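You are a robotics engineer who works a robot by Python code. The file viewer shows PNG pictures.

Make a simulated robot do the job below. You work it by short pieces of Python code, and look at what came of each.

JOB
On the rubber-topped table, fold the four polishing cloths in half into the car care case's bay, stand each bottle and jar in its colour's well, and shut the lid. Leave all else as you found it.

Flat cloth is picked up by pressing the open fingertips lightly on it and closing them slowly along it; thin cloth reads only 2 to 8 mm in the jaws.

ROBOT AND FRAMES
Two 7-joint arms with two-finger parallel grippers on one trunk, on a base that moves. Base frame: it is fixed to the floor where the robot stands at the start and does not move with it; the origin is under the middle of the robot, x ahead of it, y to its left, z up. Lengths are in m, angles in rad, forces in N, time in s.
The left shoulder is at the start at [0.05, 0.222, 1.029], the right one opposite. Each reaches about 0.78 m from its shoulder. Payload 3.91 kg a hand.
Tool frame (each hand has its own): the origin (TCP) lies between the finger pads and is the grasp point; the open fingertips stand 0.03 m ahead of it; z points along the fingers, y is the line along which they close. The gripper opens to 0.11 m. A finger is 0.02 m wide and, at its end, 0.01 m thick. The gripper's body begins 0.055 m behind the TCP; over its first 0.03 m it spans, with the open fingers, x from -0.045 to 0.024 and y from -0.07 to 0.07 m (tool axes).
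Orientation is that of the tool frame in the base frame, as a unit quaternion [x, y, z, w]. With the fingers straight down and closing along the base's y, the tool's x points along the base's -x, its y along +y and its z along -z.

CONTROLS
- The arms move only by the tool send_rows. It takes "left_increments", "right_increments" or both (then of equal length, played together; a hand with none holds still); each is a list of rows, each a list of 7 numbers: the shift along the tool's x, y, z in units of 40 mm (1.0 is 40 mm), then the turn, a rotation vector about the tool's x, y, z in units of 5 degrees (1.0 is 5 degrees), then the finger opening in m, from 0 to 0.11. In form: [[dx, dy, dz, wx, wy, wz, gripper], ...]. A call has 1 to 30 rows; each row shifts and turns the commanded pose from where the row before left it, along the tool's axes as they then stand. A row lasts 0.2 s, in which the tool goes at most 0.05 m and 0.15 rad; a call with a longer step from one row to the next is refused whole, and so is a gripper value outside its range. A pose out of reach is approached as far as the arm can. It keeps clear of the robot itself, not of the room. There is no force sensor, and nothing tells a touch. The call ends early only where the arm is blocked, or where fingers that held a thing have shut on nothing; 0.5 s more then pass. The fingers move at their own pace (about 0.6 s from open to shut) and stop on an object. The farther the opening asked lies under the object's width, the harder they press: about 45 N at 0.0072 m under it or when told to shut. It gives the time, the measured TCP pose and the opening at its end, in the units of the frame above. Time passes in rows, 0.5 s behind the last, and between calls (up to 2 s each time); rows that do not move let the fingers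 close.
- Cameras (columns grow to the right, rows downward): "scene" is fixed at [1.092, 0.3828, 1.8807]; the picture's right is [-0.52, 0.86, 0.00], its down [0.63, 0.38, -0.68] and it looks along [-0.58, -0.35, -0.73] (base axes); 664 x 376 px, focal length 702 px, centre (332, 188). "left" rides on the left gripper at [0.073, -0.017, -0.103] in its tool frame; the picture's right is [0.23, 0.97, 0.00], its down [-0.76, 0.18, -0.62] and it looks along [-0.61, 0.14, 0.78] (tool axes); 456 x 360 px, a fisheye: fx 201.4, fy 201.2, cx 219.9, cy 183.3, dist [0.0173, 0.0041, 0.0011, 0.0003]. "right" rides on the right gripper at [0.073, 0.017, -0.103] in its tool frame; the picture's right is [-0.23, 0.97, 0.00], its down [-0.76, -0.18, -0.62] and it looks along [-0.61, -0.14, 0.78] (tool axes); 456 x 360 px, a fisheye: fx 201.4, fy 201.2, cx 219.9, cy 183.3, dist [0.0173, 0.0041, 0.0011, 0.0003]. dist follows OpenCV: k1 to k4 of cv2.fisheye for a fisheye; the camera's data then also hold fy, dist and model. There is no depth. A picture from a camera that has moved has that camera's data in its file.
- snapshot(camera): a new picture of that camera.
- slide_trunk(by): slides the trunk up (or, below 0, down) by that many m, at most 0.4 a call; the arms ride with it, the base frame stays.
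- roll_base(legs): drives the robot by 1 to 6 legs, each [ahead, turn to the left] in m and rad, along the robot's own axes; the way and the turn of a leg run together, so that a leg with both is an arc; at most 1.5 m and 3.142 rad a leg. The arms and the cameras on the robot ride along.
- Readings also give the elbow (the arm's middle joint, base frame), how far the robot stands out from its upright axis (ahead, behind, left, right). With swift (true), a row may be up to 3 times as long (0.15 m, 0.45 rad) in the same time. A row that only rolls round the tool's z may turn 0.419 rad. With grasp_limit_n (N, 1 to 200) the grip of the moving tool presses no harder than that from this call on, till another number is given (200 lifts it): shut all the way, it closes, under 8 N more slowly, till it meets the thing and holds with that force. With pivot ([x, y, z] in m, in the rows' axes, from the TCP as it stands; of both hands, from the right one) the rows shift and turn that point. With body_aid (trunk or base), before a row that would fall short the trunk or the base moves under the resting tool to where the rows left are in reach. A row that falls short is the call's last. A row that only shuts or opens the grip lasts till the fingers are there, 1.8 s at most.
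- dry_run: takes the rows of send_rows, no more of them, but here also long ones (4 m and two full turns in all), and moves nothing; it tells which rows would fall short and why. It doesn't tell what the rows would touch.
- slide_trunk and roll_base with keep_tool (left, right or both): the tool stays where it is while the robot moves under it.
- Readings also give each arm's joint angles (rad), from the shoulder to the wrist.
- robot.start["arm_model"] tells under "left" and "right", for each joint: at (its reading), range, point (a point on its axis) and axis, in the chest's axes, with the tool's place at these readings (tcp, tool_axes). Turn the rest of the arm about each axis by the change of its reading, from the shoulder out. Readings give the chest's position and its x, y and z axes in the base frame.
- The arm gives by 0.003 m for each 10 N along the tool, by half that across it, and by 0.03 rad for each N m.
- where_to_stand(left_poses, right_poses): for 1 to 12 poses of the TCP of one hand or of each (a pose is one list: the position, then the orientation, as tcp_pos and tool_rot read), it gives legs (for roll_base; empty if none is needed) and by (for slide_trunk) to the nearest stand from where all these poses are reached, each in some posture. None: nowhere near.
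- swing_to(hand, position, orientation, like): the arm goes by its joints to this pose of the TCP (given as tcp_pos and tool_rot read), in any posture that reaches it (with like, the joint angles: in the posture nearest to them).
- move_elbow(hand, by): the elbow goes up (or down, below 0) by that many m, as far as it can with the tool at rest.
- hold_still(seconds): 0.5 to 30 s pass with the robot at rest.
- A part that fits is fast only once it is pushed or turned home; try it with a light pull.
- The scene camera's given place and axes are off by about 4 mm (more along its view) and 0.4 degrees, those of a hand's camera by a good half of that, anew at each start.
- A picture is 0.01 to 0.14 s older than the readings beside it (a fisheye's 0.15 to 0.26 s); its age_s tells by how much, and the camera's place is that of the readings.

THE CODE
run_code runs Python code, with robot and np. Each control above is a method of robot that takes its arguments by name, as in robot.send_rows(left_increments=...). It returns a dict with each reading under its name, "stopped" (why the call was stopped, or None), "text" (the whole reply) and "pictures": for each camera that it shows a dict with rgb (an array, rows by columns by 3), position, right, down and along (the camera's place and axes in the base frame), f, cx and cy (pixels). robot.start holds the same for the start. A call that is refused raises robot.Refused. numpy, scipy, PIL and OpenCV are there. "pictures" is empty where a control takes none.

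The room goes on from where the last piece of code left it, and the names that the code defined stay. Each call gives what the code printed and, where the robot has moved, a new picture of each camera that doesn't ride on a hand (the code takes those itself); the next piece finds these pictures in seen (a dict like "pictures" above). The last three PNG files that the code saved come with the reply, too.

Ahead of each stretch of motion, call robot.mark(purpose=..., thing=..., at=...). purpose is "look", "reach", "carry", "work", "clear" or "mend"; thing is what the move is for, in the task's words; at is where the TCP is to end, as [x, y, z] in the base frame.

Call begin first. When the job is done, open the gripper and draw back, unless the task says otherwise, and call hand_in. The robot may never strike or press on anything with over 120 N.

Request:
begin()

```text
The code runs in /workdir/runs/start0.
time_s: 0.0
left_tcp_pos: [0.381, 0.1332, 1.2534]
left_tool_rot: [-0.001, 1.0, -0.001, 0.001]
left_width: 0.11
left_joint angles: [2.81, 0.162, -2.384, 0.96, -0.379, 2.011, -2.601]
left_elbow: [0.16, 0.257, 1.304]
right_tcp_pos: [0.3752, -0.1488, 1.1767]
right_tool_rot: [0.0, 1.0, 0.001, 0.001]
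right_width: 0.11
right_joint angles: [2.747, 0.426, -2.175, 1.395, -0.581, 1.813, -2.384]
right_elbow: [0.167, -0.33, 1.281]
trunk travel left (down, up): [-0.271, 0.212]
robot x, y, heading: [-0.0008, -0.0001, 0.001]
stands out: [0.43, 0.29, 0.33, 0.4]
chest position: [-0.0, 0.0, 1.0285]
chest axes: [[1.0, 0.0, 0.0], [0.0, 1.0, 0.0], [0.0, 0.0, 1.0]]
at 0 s; pictures: scene
```

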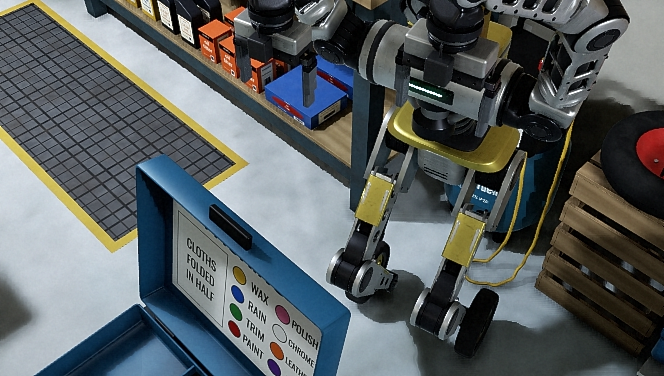

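```python
from PIL import Image
import json
print(robot.start.keys())
for k,v in robot.start.items():
    if k not in ('pictures',):
        print(k, v)
def snap(c, name=None, scale=2):
    r = robot.snapshot(camera=c)
    p = r['pictures'][c]
    im = Image.fromarray(p['rgb'])
    im = im.resize((im.width*scale, im.height*scale), Image.LANCZOS)
    im.save(name or f'{c}.png')
    return p
P={}
for c in ['scene','left','right']:
    P[c]=snap(c)
    print(c,{k:v for k,v in P[c].items() if k!='rgb'})
```

```text
dict_keys(['stopped', 'text', 'time_s', 'left_tcp_pos', 'left_tool_rot', 'left_width', 'left_joint angles', 'left_elbow', 'right_tcp_pos', 'right_tool_rot', 'right_width', 'right_joint angles', 'right_elbow', 'trunk travel left (down, up)', 'robot x, y, heading', 'stands out', 'chest position', 'chest axes', 'pictures', 'arm_model'])
stopped None
text time_s: 0.0
left_tcp_pos: [0.381, 0.1332, 1.2534]
left_tool_rot: [-0.001, 1.0, -0.001, 0.001]
left_width: 0.11
left_joint angles: [2.81, 0.162, -2.384, 0.96, -0.379, 2.011, -2.601]
left_elbow: [0.16, 0.257, 1.304]
right_tcp_pos: [0.3752, -0.1488, 1.1767]
right_tool_rot: [0.0, 1.0, 0.001, 0.001]
right_width: 0.11
right_joint angles: [2.747, 0.426, -2.175, 1.395, -0.581, 1.813, -2.384]
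right_elbow: [0.167, -0.33, 1.281]
trunk travel left (down, up): [-0.271, 0.212]
robot x, y, heading: [-0.0008, -0.0001, 0.001]
stands out: [0.43, 0.29, 0.33, 0.4]
chest position: [-0.0, 0.0, 1.0285]
chest axes: [[1.0, 0.0, 0.0], [0.0, 1.0, 0.0], [0.0, 0.0, 1.0]]
time_s 0.0
left_tcp_pos [0.381, 0.1332, 1.2534]
left_tool_rot [-0.001, 1.0, -0.001, 0.001]
left_width 0.11
left_joint angles [2.81, 0.162, -2.384, 0.96, -0.379, 2.011, -2.601]
left_elbow [0.16, 0.257, 1.304]
right_tcp_pos [0.3752, -0.1488, 1.1767]
right_tool_rot [0.0, 1.0, 0.001, 0.001]
right_width 0.11
right_joint angles [2.747, 0.426, -2.175, 1.395, -0.581, 1.813, -2.384]
right_elbow [0.167, -0.33, 1.281]
trunk travel left (down, up) [-0.271, 0.212]
robot x, y, heading [-0.0008, -0.0001, 0.001]
stands out [0.43, 0.29, 0.33, 0.4]
chest position [-0.0, 0.0, 1.0285]
chest axes [[1.0, 0.0, 0.0], [0.0, 1.0, 0.0], [0.0, 0.0, 1.0]]
arm_model {'left': {'at': [2.80981, 0.16197, -2.3836, 0.96011, -0.37786, 2.00992, -2.60141], 'range': [[-1.15192, 2.96706], [-0.40143, 2.56563], [-2.56563, 2.56563], [0.03491, 2.51327], [-2.86234, 2.86234], [-2.00713, 2.00713], [-3.00197, 3.00197]], 'point': [[0.05, 0.1578, 0.0], [0.05, 0.2222, 0.0], [0.0787, 0.2366, 0.0833], [0.1601, 0.2567, 0.2751], [0.2287, 0.2244, 0.3312], [0.3807, 0.1337, 0.4149], [0.3808, 0.1335, 0.3599]], 'axis': [[0.0, -1.0, 0.0], [-0.9455, 0.0, 0.3257], [-0.3215, -0.1613, -0.9331], [0.6118, 0.7167, -0.3347], [-0.7764, 0.4633, -0.4272], [0.5129, 0.8584, -0.0011], [-0.0013, 0.0021, 1.0]], 'slides': [False, False, False, False, False, False, False], 'tcp': [0.381, 0.1333, 0.2249], 'tool_axes': [[-1.0, -0.0017, -0.0013], [-0.0017, 1.0, -0.0021], [0.0013, -0.0021, -1.0]]}, 'right': {'at': [2.7475, 0.42569, -2.17398, 1.39434, -0.58032, 1.8134, -2.38447], 'range': [[-1.15192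, 2.96706], [-0.40143, 2.56563], [-2.56563, 2.56563], [0.03491, 2.51327], [-2.86234, 2.86234], [-2.00713, 2.00713], [-3.00197, 3.00197]], 'point': [[0.05, -0.1578, 0.0], [0.05, -0.2222, 0.0], [0.0812, -0.2591, 0.0751], [0.1672, -0.3301, 0.2522], [0.2368, -0.2795, 0.2907], [0.375, -0.1491, 0.3382], [0.375, -0.149, 0.2832]], 'axis': [[0.0, -1.0, 0.0], [0.9233, 0.0, -0.384], [0.3497, -0.413, 0.8409], [-0.6705, 0.5166, 0.5325], [0.7056, 0.6659, 0.2424], [-0.6865, 0.7271, 0.0007], [0.0011, 0.002, -1.0]], 'slides': [False, False, False, False, False, False, False], 'tcp': [0.3752, -0.1487, 0.1482], 'tool_axes': [[-1.0, 0.0005, -0.0011], [0.0005, 1.0, 0.002], [0.0011, 0.002, -1.0]]}}
scene {'position': array([1.092 , 0.3828, 1.8807]), 'right': array([-0.5173,  0.8558,  0.    ]), 'down': array([ 0.6289,  0.3802, -0.6781]), 'along': array([-0.5803, -0.3508, -0.7349]), 'f': 701.6, 'cx': 332.0, 'cy': 188.0, 'age_s': 0.032}
left {'position': array([0.3066, 0.1166, 1.3562]), 'right': array([-0.2289,  0.9735, -0.0023]), 'down': array([0.7608, 0.1804, 0.6233]), 'along': array([ 0.6072,  0.141 , -0.782 ]), 'f': 201.4, 'cx': 219.9, 'cy': 183.3, 'fy': 201.2, 'dist': array([0.0173, 0.0041, 0.0011, 0.0003]), 'model': 'fisheye', 'age_s': 0.166}
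right {'position': array([ 0.3015, -0.1318,  1.2795]), 'right': array([0.2275, 0.9737, 0.0022]), 'down': array([ 0.7612, -0.1793,  0.6232]), 'along': array([ 0.6072, -0.1402, -0.7821]), 'f': 201.4, 'cx': 219.9, 'cy': 183.3, 'fy': 201.2, 'dist': array([0.0173, 0.0041, 0.0011, 0.0003]), 'model': 'fisheye', 'age_s': 0.201}
at 0 s; pictures: scene.png, left.png, right.png
```

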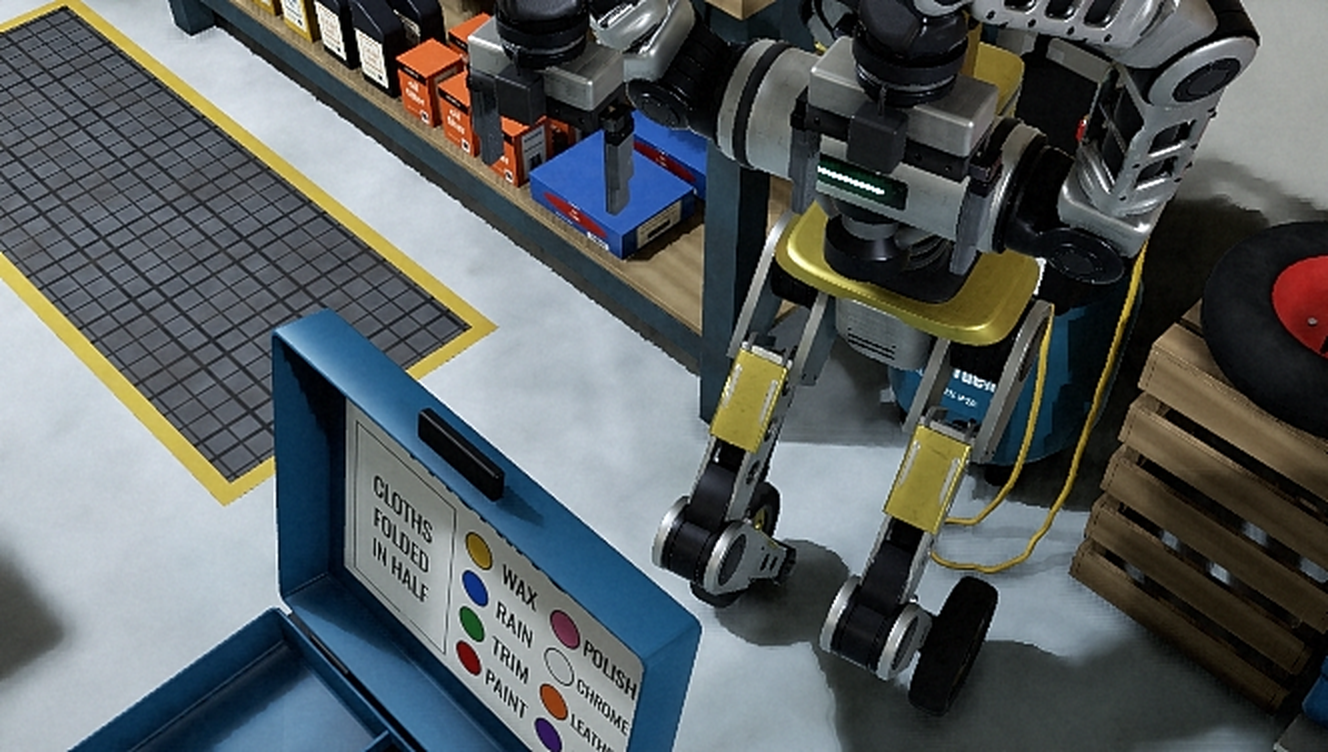

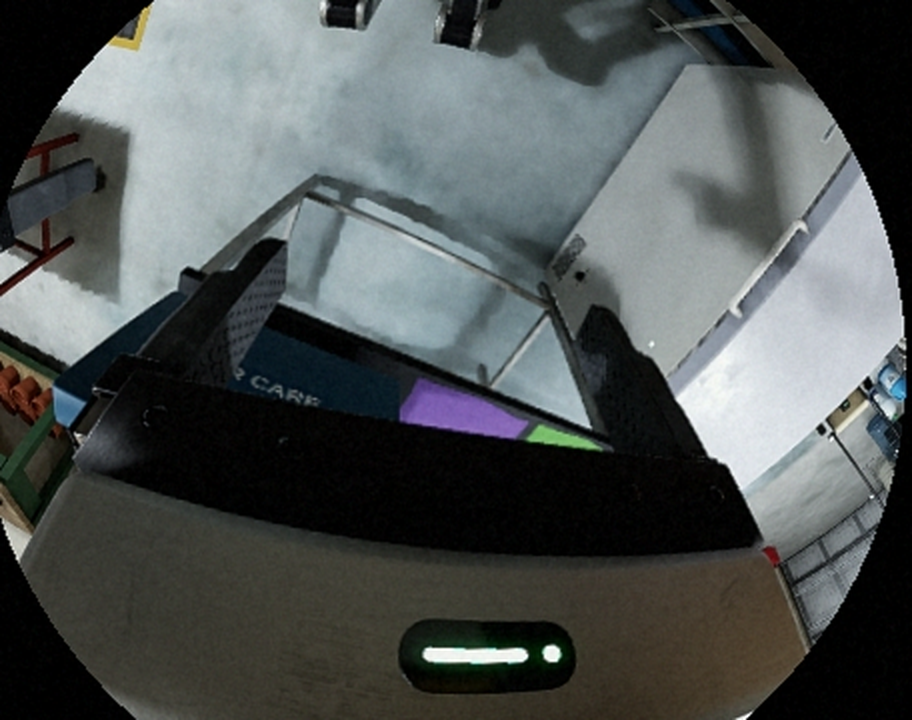

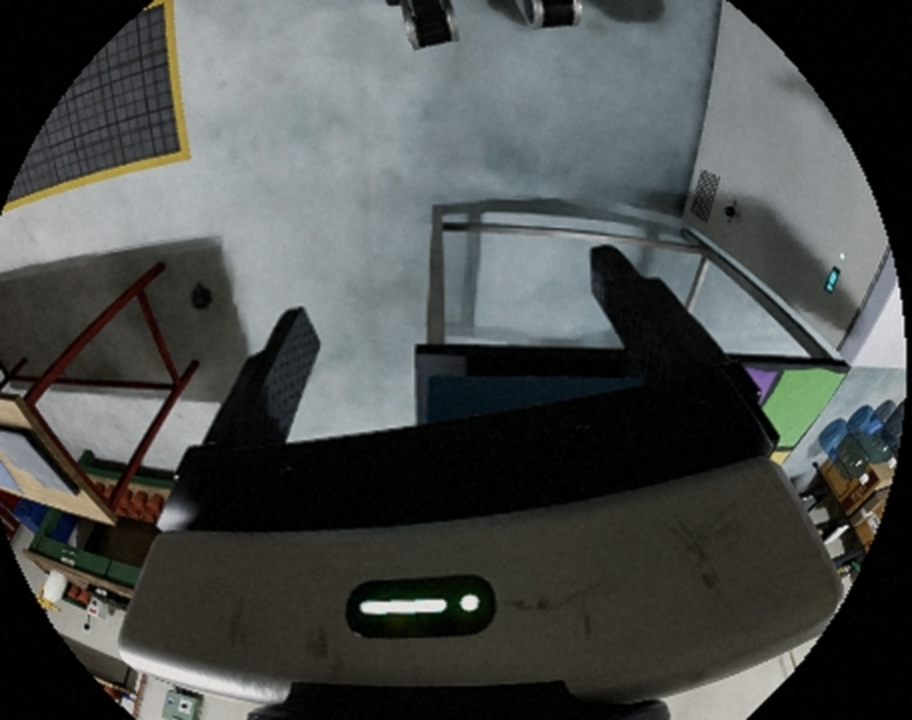

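```python
import cv2
from scipy.spatial.transform import Rotation as Rot
np.set_printoptions(precision=4, suppress=True)
def camR(p):
    return np.stack([np.array(p['right']),np.array(p['down']),np.array(p['along'])],1)
def ray(p,u,v):
    if p.get('model')=='fisheye':
        x=(u-p['cx'])/p['f']; y=(v-p['cy'])/p['fy']
        td=np.hypot(x,y); th=td; k=p['dist']
        for _ in range(20):
            th=td/(1+k[0]*th**2+k[1]*th**4+k[2]*th**6+k[3]*th**8)
        d=np.array([np.sin(th)*x/max(td,1e-9),np.sin(th)*y/max(td,1e-9),np.cos(th)])
    else:
        d=np.array([(u-p['cx'])/p['f'],(v-p['cy'])/p['f'],1.0]); d/=np.linalg.norm(d)
    return camR(p)@d
def proj(p,X):
    X=np.asarray(X,float)
    c=(X-np.array(p['position']))@camR(p)
    if p.get('model')=='fisheye':
        r=np.hypot(c[...,0],c[...,1]); th=np.arctan2(r,c[...,2]); k=p['dist']
        td=th*(1+k[0]*th**2+k[1]*th**4+k[2]*th**6+k[3]*th**8)
        r=np.maximum(r,1e-9)
        return np.stack([p['cx']+p['f']*td*c[...,0]/r,p['cy']+p['fy']*td*c[...,1]/r],-1)
    return np.stack([p['cx']+p['f']*c[...,0]/c[...,2],p['cy']+p['f']*c[...,1]/c[...,2]],-1)
def onz(p,u,v,z):
    d=ray(p,u,v); o=np.array(p['position']); return o+d*(z-o[2])/d[2]
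def tri(obs):
    A=np.zeros((3,3));b=np.zeros(3)
    for p,u,v in obs:
        d=ray(p,u,v);M=np.eye(3)-np.outer(d,d);A+=M;b+=M@np.array(p['position'])
    X=np.linalg.solve(A,b)
    return X,[float(np.linalg.norm(proj(p,X)-[u,v])) for p,u,v in obs]
def ortho(p,z,x0,x1,y0,y1,res=0.001,name=None,grid=0.1,gain=1.0):
    # picture: up=+x, left=+y
    xs=np.arange(x1,x0,-res); ys=np.arange(y1,y0,-res)
    X,Y=np.meshgrid(xs,ys,indexing='ij')
    uv=proj(p,np.stack([X,Y,np.full_like(X,z)],-1)).astype(np.float32)
    im=cv2.remap(p['rgb'],uv[...,0],uv[...,1],cv2.INTER_CUBIC)
    if gain!=1.0: im=(255*(im/255.)**(1/gain)).astype(np.uint8)
    im=np.ascontiguousarray(im)
    if grid:
        for x in np.arange(np.ceil(x0/grid)*grid,x1,grid):
            r=int(round((x1-x)/res)); cv2.line(im,(0,r),(12,r),(255,255,0),1); cv2.putText(im,f'{x:.2f}',(14,r+4),0,0.4,(255,255,0),1)
            for y in np.arange(np.ceil(y0/grid)*grid,y1,grid):
                c=int(round((y1-y)/res)); cv2.drawMarker(im,(c,r),(255,255,0),cv2.MARKER_CROSS,5,1)
        for y in np.arange(np.ceil(y0/grid)*grid,y1,grid):
            c=int(round((y1-y)/res)); cv2.line(im,(c,0),(c,12),(255,255,0),1); cv2.putText(im,f'{y:.2f}',(c-15,24),0,0.4,(255,255,0),1)
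    if name: Image.fromarray(im).save(name)
    return im
# floor corners of table frame
print('frame corner right near', tri([(P['left'],316/2,177/2),(P['right'],434/2,206/2)]))
print('table top corner near right', tri([(P['left'],276/2,306/2),(P['right'],416/2,346/2)]))
print('mat corner', tri([(P['scene'],497/2,327/2),(P['right'],189/2,157/2),(P['left'],137/2,50/2)]))
print('lid top back right', tri([(P['scene'],325/2,308/2),(P['left'],55/2,392/2)]))
for z in (0.7,0.8,0.9): print(z, onz(P['right'],416/2,346/2,z), onz(P['right'],848/2,368/2,z))
ortho(P['right'],0.0,-0.3,2.0,-1.5,1.5,0.003,'o1.png',0.5,1.3)
ortho(P['left'],0.0,-0.3,2.0,-1.5,1.5,0.003,'o2.png',0.5,1.3)
ortho(P['scene'],0.0,-1.5,1.0,-1.8,1.0,0.003,'o3.png',0.5,1.3)
```

```text
frame corner right near (array([ 0.6503, -0.2297,  0.0112]), [0.6163758907084455, 0.6473703934780621])
table top corner near right (array([ 1.638 , -0.5875, -0.6667]), [0.7902385101995886, 0.7868793038852189])
mat corner (array([ 0.272 , -0.3607,  0.8151]), [17.813709068384878, 28.399986923297575, 9.118976999121303])
lid top back right (array([ 0.5871, -0.2157,  1.1511]), [0.018384661697052076, 0.046346779177186395])
0.7 [ 0.6963 -0.2661  0.7   ] [1.018  0.8746 0.7   ]
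0.8 [ 0.6282 -0.2429  0.8   ] [0.8944 0.7009 0.8   ]
0.9 [ 0.56   -0.2197  0.9   ] [0.7707 0.5273 0.9   ]
at 0 s; pictures: o1.png, o2.png, o3.png
```

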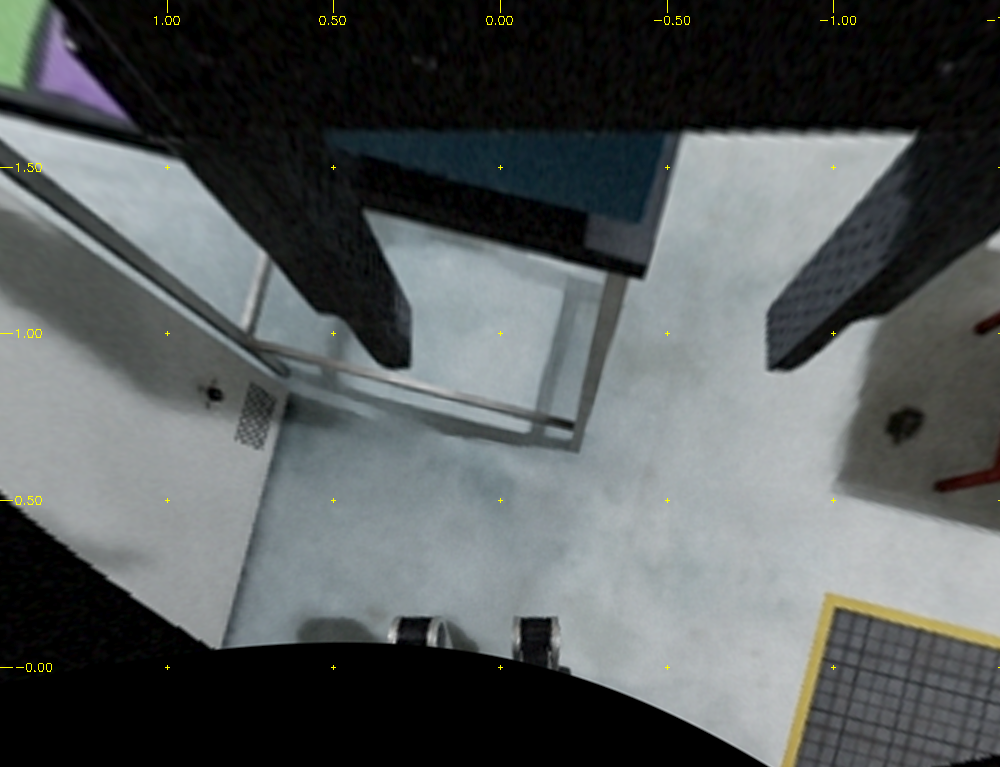

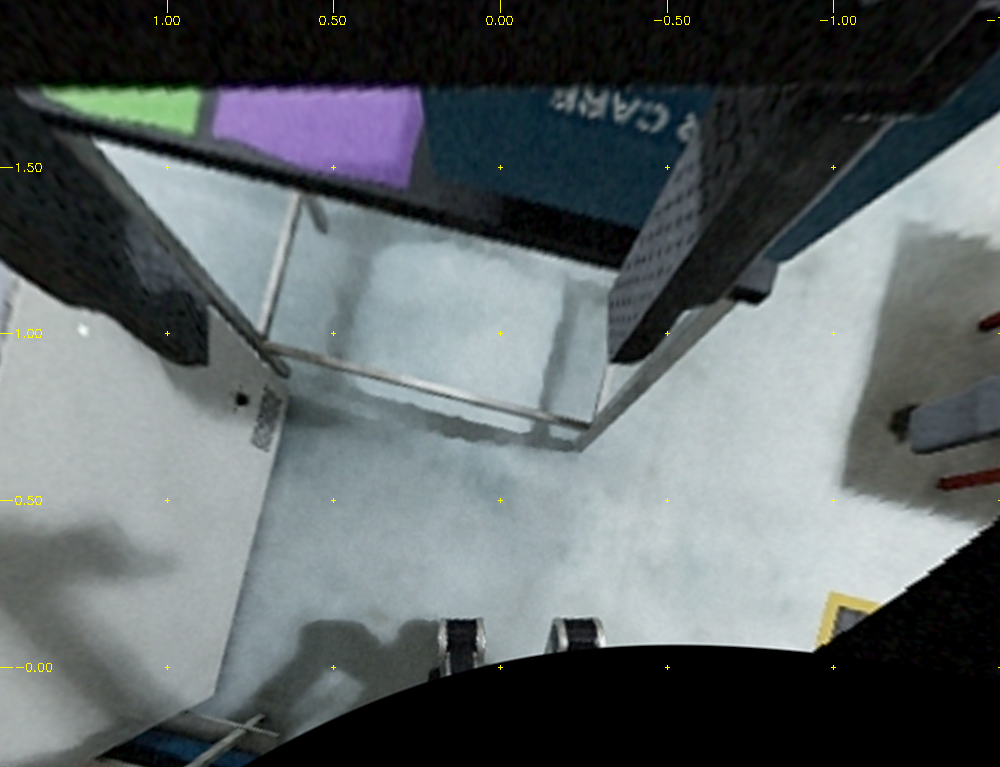

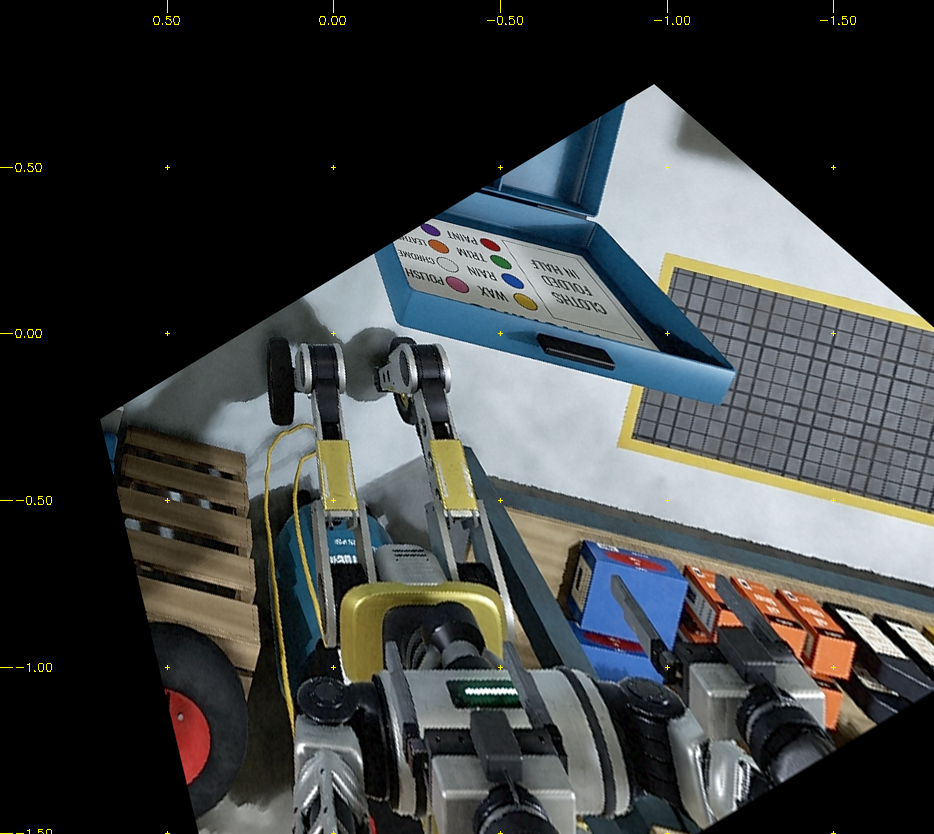

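```python
from scipy.spatial.transform import Slerp
S=dict(robot.start)
def upd(r):
    for k,v in r.items():
        if k not in('pictures','text'): S[k]=v
    return r
def pose(h):
    return np.array(S[h+'_tcp_pos'],float), Rot.from_quat(S[h+'_tool_rot'])
R0=Rot.from_quat([0,1,0,0])
def ori(yaw=0,pitch=0,roll=0):
    # yaw about base z (deg), pitch: fingers swing toward heading (deg), roll: about tool z
    return Rot.from_euler('z',yaw,degrees=True)*Rot.from_euler('y',-pitch,degrees=True)*R0*Rot.from_euler('z',roll,degrees=True)
def mkrows(p,R,g,wps,v=0.045,w=0.13):
    # wps: list of dict(p,R,g,v,n)
    rows=[]
    for wp in wps:
        p1=np.array(wp.get('p',p),float); R1=wp.get('R',R); g1=wp.get('g',g)
        ang=(R.inv()*R1).magnitude(); dist=np.linalg.norm(p1-p)
        n=max(1,int(np.ceil(dist/wp.get('v',v)-1e-6)),int(np.ceil(ang/wp.get('w',w)-1e-6)),wp.get('n',1))
        rv=(R.inv()*R1).as_rotvec()/n; dp=(p1-p)/n
        for i in range(n):
            gi=g+(g1-g)*(i+1)/n if wp.get('ramp') else g1
            rows.append([*(R.inv().apply(dp)/0.04),*(rv/np.radians(5)),float(gi)])
            R=R*Rot.from_rotvec(rv)
        p=p1;R=R1;g=g1
    return [[float(x) for x in r] for r in rows]
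G={'left':0.11,'right':0.11}
def show(r=None):
    for h in('left','right'):
        print(h,np.array(S[h+'_tcp_pos']),np.array(S[h+'_tool_rot']),'w',S[h+'_width'],'q',S[h+'_joint angles'],'elb',S[h+'_elbow'])
    print('base',S['robot x, y, heading'],'chest',S['chest position'],'out',S['stands out'],'t',S['time_s'],'stopped',S['stopped'])
p,R=pose('left')
rows=mkrows(p,R,0.11,[dict(p=[0.58,0.30,1.36],R=ori(-10,38))])
print(len(rows)); print(robot.dry_run(left_increments=rows)['text'])
```

```text
7
left hand would fall short: row 4, 5, 6, 7 (row 4: joint 6, 7 at its end (1 is at the shoulder); short by 0.031 m and 0.07 rad; the last pose is in reach with the trunk moved by 0.15 m; with body_aid the robot looks for a place from which the rows are in reach)
at 0 s; pictures: scene
```

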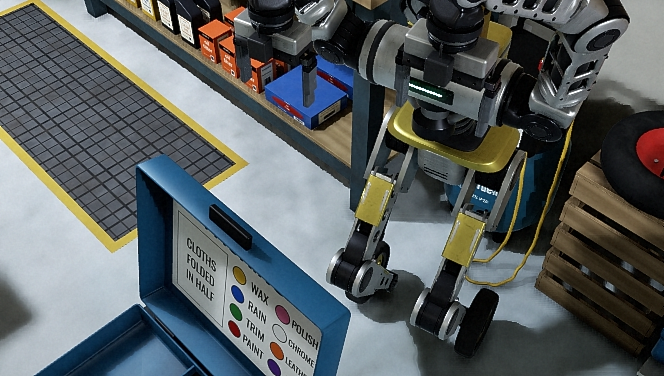

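```python
AM=robot.start['arm_model']
def fk(h,q,full=False):
    m=AM[h]; R=np.eye(3); t=np.zeros(3); pts=[];axs=[]
    for i in range(7):
        a=np.array(m['axis'][i]);a/=np.linalg.norm(a); c=np.array(m['point'][i])
        pts.append(R@c+t); axs.append(R@a)
        Ri=Rot.from_rotvec(a*(q[i]-m['at'][i])).as_matrix()
        t=t+R@(c-Ri@c); R=R@Ri
    p=R@np.array(m['tcp'])+t; Rt=R@np.array(m['tool_axes']).T
    return (p,Rt,np.array(pts),np.array(axs)) if full else (p,Rt)
def chest():
    return np.array(S['chest position']), np.array(S['chest axes']).T
for h in('left','right'):
    print(fk(h,S[h+'_joint angles'])[0]+chest()[0], S[h+'_tcp_pos'])
    print(fk(h,np.zeros(7),True))
p,R=pose('left')
for tp,o in [([0.52,0.28,1.33],ori(0,35)),([0.55,0.25,1.33],ori(0,40)),([0.55,0.30,1.33],ori(10,40)),([0.55,0.2,1.36],ori(0,40)),([0.55,0.25,1.3],ori(-10,35))]:
    rows=mkrows(p,R,0.11,[dict(p=tp,R=o)])
    print(tp,len(rows),robot.dry_run(left_increments=rows)['text'])
```

```text
[0.3809 0.1337 1.2535] [0.381, 0.1332, 1.2534]
(array([ 0.0499,  0.2223, -0.7756]), array([[-1.    ,  0.    , -0.    ],
       [ 0.    ,  1.    ,  0.0001],
       [ 0.    ,  0.0001, -1.    ]]), array([[ 0.05  ,  0.1578,  0.    ],
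       [ 0.05  ,  0.2222,  0.    ],
       [ 0.05  ,  0.2222, -0.0893],
       [ 0.0699,  0.2222, -0.2977],
       [ 0.05  ,  0.2222, -0.3898],
       [ 0.0499,  0.2222, -0.5856],
       [ 0.0498,  0.2222, -0.6406]]), array([[ 0.    , -1.    ,  0.    ],
       [ 1.    ,  0.    ,  0.    ],
       [ 0.    , -0.    ,  1.    ],
       [-0.    , -1.    , -0.    ],
       [ 0.0001, -0.0001,  1.    ],
       [-0.0001, -1.    , -0.0001],
       [ 0.    , -0.0001,  1.    ]]))
[ 0.3755 -0.149   1.1762] [0.3752, -0.1488, 1.1767]
(array([ 0.0502, -0.2222, -0.7756]), array([[-1.    ,  0.0002,  0.    ],
       [ 0.0002,  1.    , -0.0001],
       [-0.    , -0.0001, -1.    ]]), array([[ 0.05  , -0.1578,  0.    ],
       [ 0.05  , -0.2222,  0.    ],
       [ 0.05  , -0.2222, -0.0893],
       [ 0.0701, -0.2222, -0.2976],
       [ 0.0501, -0.2222, -0.3898],
       [ 0.0501, -0.2222, -0.5856],
       [ 0.0502, -0.2222, -0.6406]]), array([[ 0.    , -1.    ,  0.    ],
       [-1.    ,  0.    ,  0.    ],
       [-0.    , -0.0001, -1.    ],
       [-0.0001, -1.    ,  0.0001],
       [-0.    , -0.0001, -1.    ],
       [-0.0001, -1.    ,  0.0001],
       [ 0.    , -0.0001, -1.    ]]))
[0.52, 0.28, 1.33] 5 left hand would fall short: row 5 (row 5: joint 7 at its end (1 is at the shoulder); short by 0.011 m and 0.017 rad; another posture of the arm reaches the last pose; with body_aid the robot looks for a place from which the rows are in reach)
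[0.55, 0.25, 1.33] 6 every row is in reach
[0.55, 0.3, 1.33] 6 left hand would fall short: row 6 (row 6: joint 7 at its end (1 is at the shoulder); short by 0.006 m and 0.017 rad; the last pose is in reach with the trunk moved by 0.1 m; with body_aid the robot looks for a place from which the rows are in reach)
[0.55, 0.2, 1.36] 6 left hand would fall short: row 4, 5, 6 (row 4: joint 6, 7 at its end (1 is at the shoulder); short by 0.005 m and 0.017 rad; the last pose is in reach with the trunk moved by 0.1 m; with body_aid the robot looks for a place from which the rows are in reach)
[0.55, 0.25, 1.3] 5 left hand would fall short: row 5 (row 5: joint 7 at its end (1 is at the shoulder); short by 0.028 m and 0.087 rad; another posture of the arm reaches the last pose; with body_aid the robot looks for a place from which the rows are in reach)
at 0 s; pictures: scene
```

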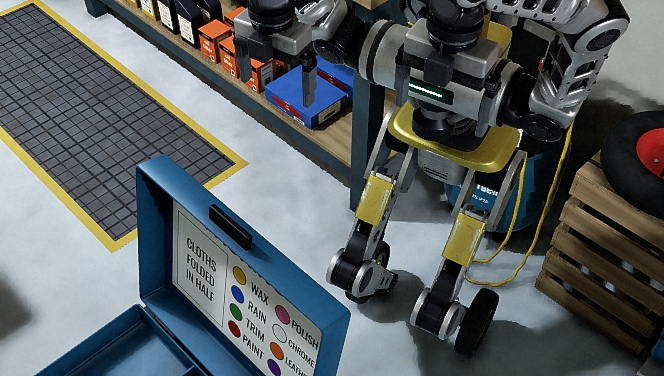

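```python
def go(hand,wps,**kw):
    p,R=pose(hand)
    rows=mkrows(p,R,G[hand],wps)
    r=None
    for i in range(0,len(rows),30):
        r=upd(robot.send_rows(**{hand+'_increments':rows[i:i+30]},**kw))
        G[hand]=rows[min(i+29,len(rows)-1)][6]
        if r['stopped']: print('STOPPED',r['text']); break
    return r
robot.mark(purpose='look',thing='rubber-topped table',at=[0.55,0.25,1.33])
r=go('left',[dict(p=[0.55,0.25,1.33],R=ori(0,40))])
show()
L1=snap('left','l.png',3)
ortho(L1,0.8,0.5,1.6,-0.5,0.9,0.0014,'o1.png',0.1,1.3);
```

```text
left [0.5492 0.2499 1.3288] [-0.003  0.939  0.     0.343] w 0.11 q [2.435, 0.216, -1.541, 0.346, -1.58, 1.744, -3.007] elb [0.241, 0.267, 1.254]
right [ 0.3751 -0.1488  1.1766] [0.    1.    0.001 0.001] w 0.11 q [2.747, 0.426, -2.175, 1.396, -0.581, 1.812, -2.384] elb [0.167, -0.33, 1.281]
base [-0.0008, -0.0001, 0.001] chest [-0.0, -0.0001, 1.029] out [0.58, 0.29, 0.32, 0.4] t 2.4 stopped None
at 2 s; pictures: scene, l.png, o1.png
```

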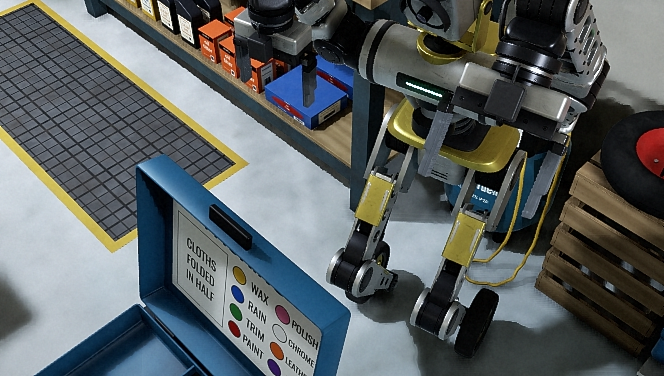

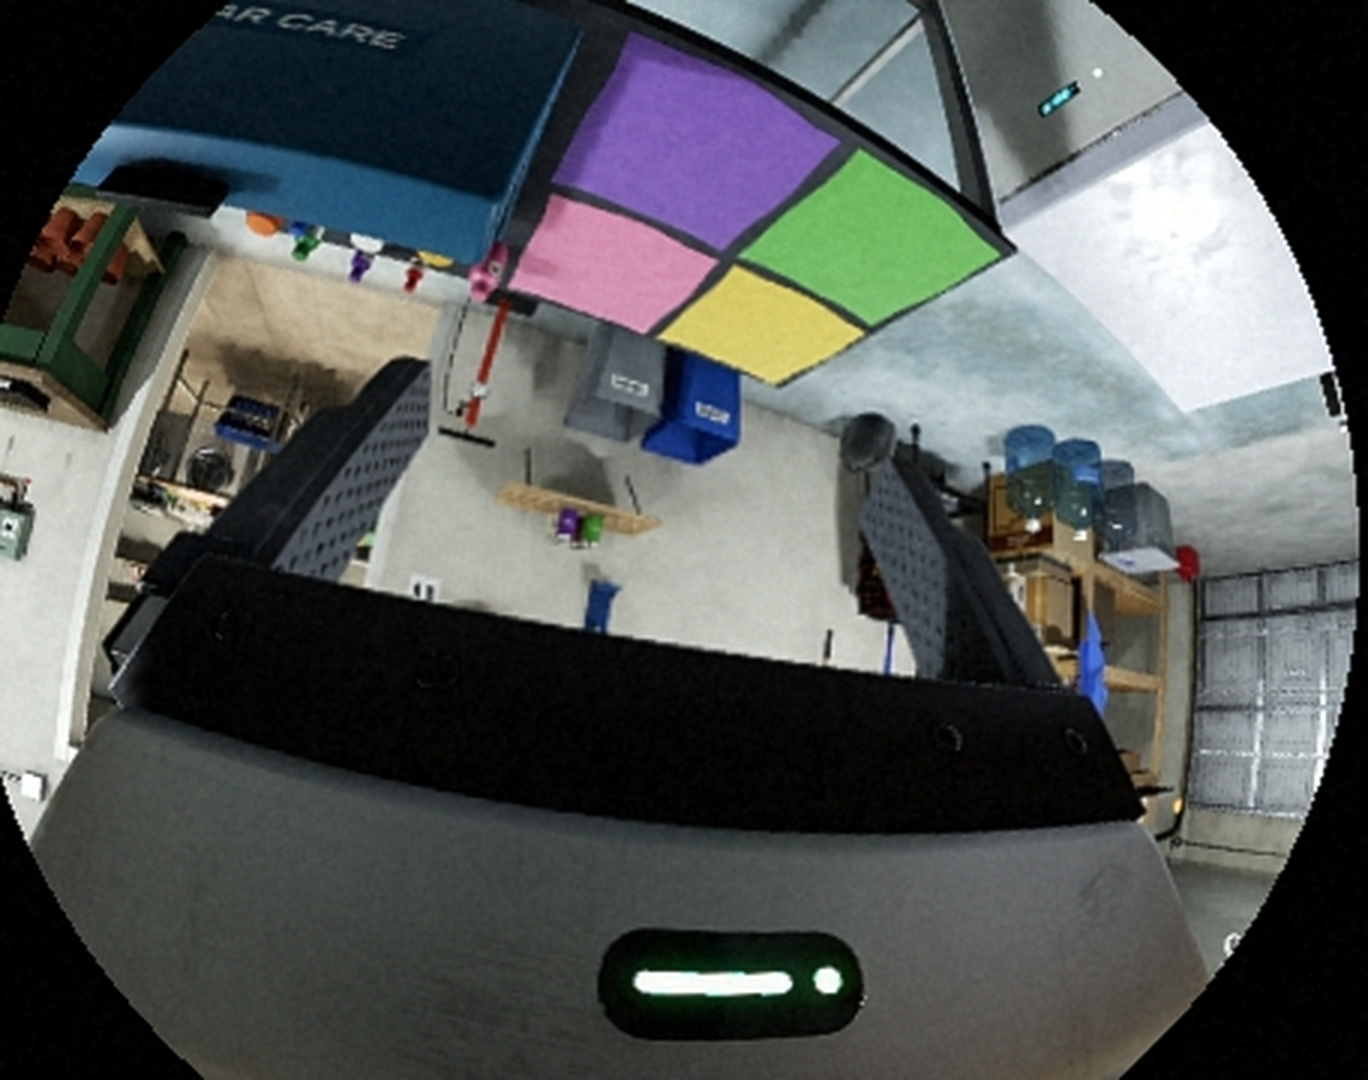

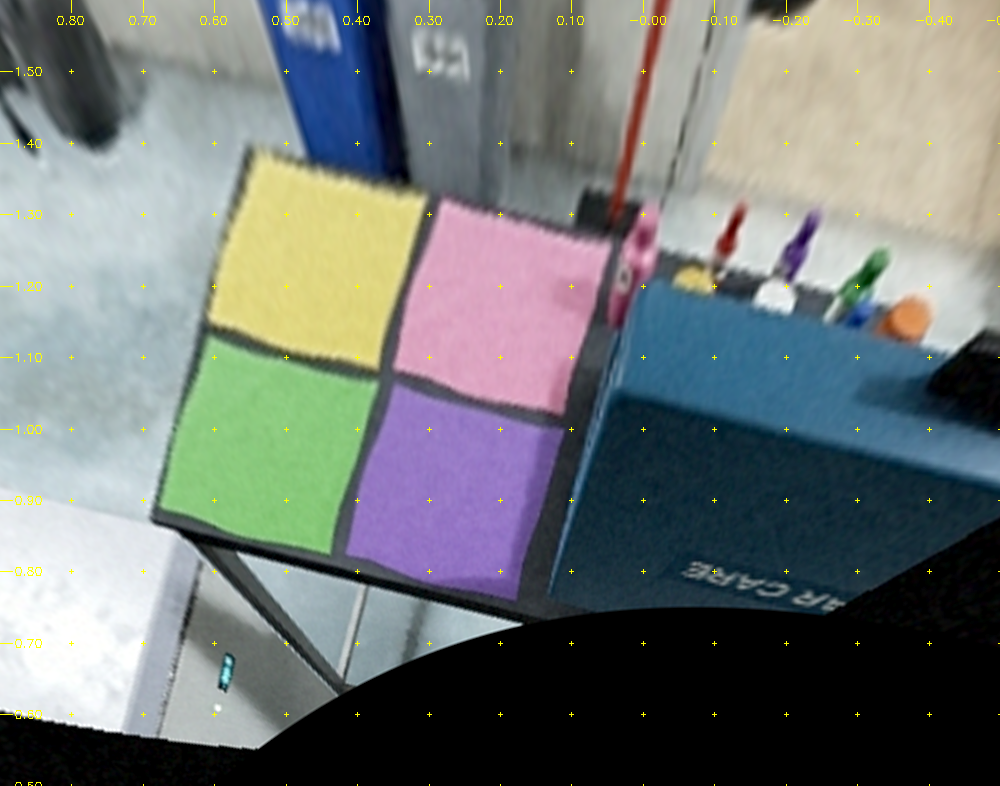

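```python
ortho(L1,0.0,0.3,3.6,-2.2,2.4,0.004,'o1.png',0.5,1.3);
print('table near-left top corner',tri([(L1,1015/3,250/3),(P['right'],849/2,368/2)]))
print('purple near-right',tri([(L1,630/3,33/3),(P['left'],417/2,378/2)]))
print('purple near-left',tri([(L1,838/3,143/3),(P['left'],527/2,423/2)]))
print('green near-right',tri([(L1,860/3,150/3),(P['left'],538/2,426/2),(P['right'],781/2,370/2)]))
im=Image.fromarray(P['right']['rgb']).crop((180,80,456,260)).resize((1380,900),Image.LANCZOS); im.save('c1.png')
im=Image.fromarray(L1['rgb']).crop((50,50,210,130)).resize((1280,640),Image.LANCZOS); im.save('c2.png')
```

```text
table near-left top corner (array([0.8646, 0.6724, 0.8189]), [1.6005940634478903, 1.3904075381169998])
purple near-right (array([0.7514, 0.181 , 0.8238]), [0.7621084775339912, 0.6282900311892547])
purple near-left (array([0.8081, 0.4061, 0.8316]), [0.5476196485861629, 0.4647135042513087])
green near-right (array([0.8285, 0.4399, 0.8089]), [1.762291567992905, 1.3808919634190977, 0.7233081093748612])
at 2 s; pictures: o1.png, c1.png, c2.png
```

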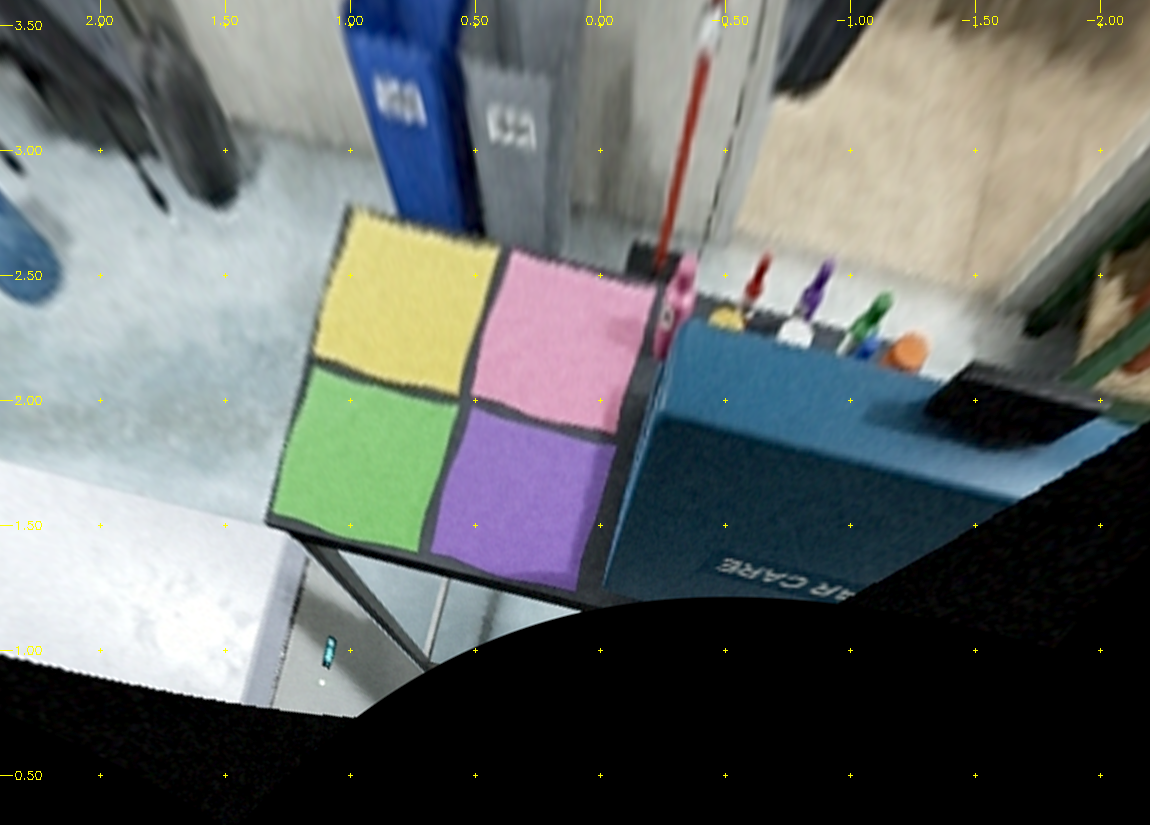

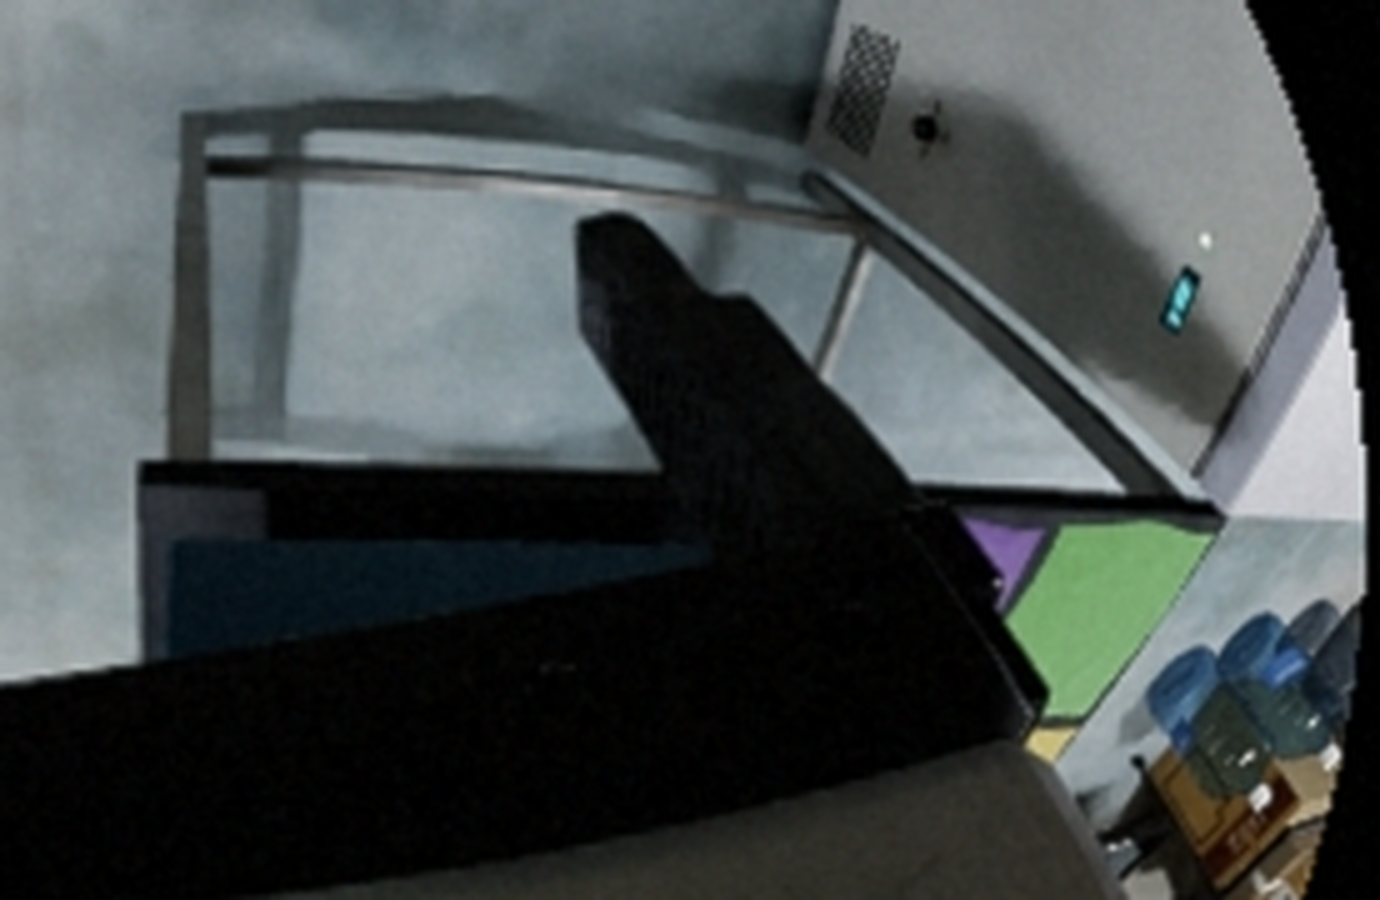

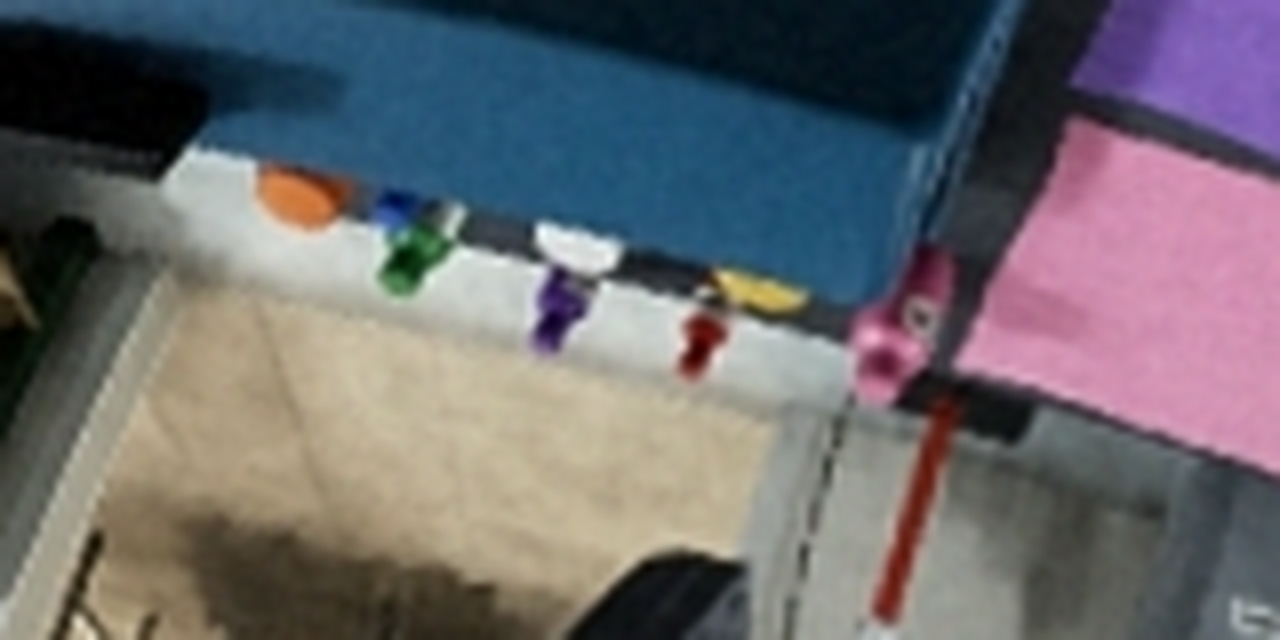

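```python
import time
TH=np.radians(-15.0)
RU=Rot.from_euler('z',TH)
def uv(X): return RU.inv().apply(X)
def xy(U): return RU.apply(U)
pr=P['right']
for nm,(a,b),zs in [('foot1',(162,266),[0.02]),('foot2',(193,362),[0.02]),('boardfar',(113,522),[0.7,0.8,0.9,1.0]),('boardnear',(25,397),[0.7,0.8,0.9,1.0]),('shadow',(220,238),[0]),('shadow2',(250,400),[0]),('mat',(189,157),[0]),('bench',(85,455),[0]),('bench',(165,478),[0])]:
    print(nm,[uv(onz(pr,a/2,b/2,z)) for z in zs])
for nm,(a,b),z in [('nearleft',(1015,250),.82),('farleft',(778,387),.82),('pinkfar',(505,288),.82),('pump',(510,305),0),('bench',(180,235),0),('door',(215,255),0),('door',(440,300),0),('wall',(800,420),0),('binblue top',(700,462),.5),('bingrey top',(640,440),.5)]:
    print(nm,uv(onz(L1,a/3,b/3,z)))
print('nearright',uv(onz(pr,416/2,346/2,.82)), uv(onz(pr,416/2,420/2,.82)))
ps=P['scene']
for z in (0.86,0.87,0.88): print('case rim corner',z,uv(onz(ps,277/2,608/2,z)),uv(onz(ps,72/2,750/2,z)),'divider',uv(onz(ps,385/2,735/2,z)))
print('lid corner',uv([0.5871,-0.2157,1.1511]), [uv(onz(ps,a/2,b/2,z)) for a,b,z in [(703,625,1.151),(275,333,1.165),(645,672,1.165)]])
im=Image.fromarray(pr['rgb']).crop((0,90,160,330)).resize((800,1200),Image.LANCZOS); im.save('c1.png')
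im=Image.fromarray(ps['rgb']).crop((20,140,380,376)).resize((1440,944),Image.LANCZOS); im.save('c2.png')
```

```text
foot1 [array([ 0.8605, -1.1108,  0.02  ])]
foot2 [array([ 1.3357, -1.1227,  0.02  ])]
boardfar [array([ 1.6766, -1.398 ,  0.7   ]), array([ 1.4434, -1.1653,  0.8   ]), array([ 1.2102, -0.9325,  0.9   ]), array([ 0.977 , -0.6998,  1.    ])]
boardnear [array([ 0.9468, -1.3161,  0.7   ]), array([ 0.8396, -1.0975,  0.8   ]), array([ 0.7323, -0.8789,  0.9   ]), array([ 0.6251, -0.6603,  1.    ])]
shadow [array([ 0.7759, -0.8239, -0.    ])]
shadow2 [array([ 1.5728, -0.9009,  0.    ])]
mat [array([ 0.465, -0.889,  0.   ])]
bench [array([ 2.2447, -2.5644,  0.    ])]
bench [array([ 2.3549, -1.8226,  0.    ])]
nearleft [0.6537 0.8719 0.82  ]
farleft [1.1744 0.8768 0.82  ]
pinkfar [1.179  0.3672 0.82  ]
pump [2.5467 0.462  0.    ]
bench [ 2.6538 -1.0678  0.    ]
door [ 2.763 -0.911 -0.   ]
door [2.6713 0.1721 0.    ]
wall [2.6249 1.9829 0.    ]
binblue top [2.381  1.3343 0.5   ]
bingrey top [2.3538 1.0583 0.5   ]
nearright [ 0.6553 -0.0711  0.82  ] [ 0.8047 -0.072   0.82  ]
case rim corner 0.86 [ 0.7308 -0.0616  0.86  ] [ 0.9225 -0.0611  0.86  ] divider [0.7354 0.1005 0.86  ]
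case rim corner 0.87 [ 0.733  -0.0546  0.87  ] [ 0.9228 -0.0541  0.87  ] divider [0.7375 0.1059 0.87  ]
case rim corner 0.88 [ 0.7352 -0.0476  0.88  ] [ 0.9232 -0.0471  0.88  ] divider [0.7397 0.1113 0.88  ]
lid corner [ 0.6229 -0.0564  1.1511] [array([0.6149, 0.3318, 1.151 ]), array([ 0.6697, -0.0465,  1.165 ]), array([0.6683, 0.3372, 1.165 ])]
at 2 s; pictures: c1.png, c2.png
```

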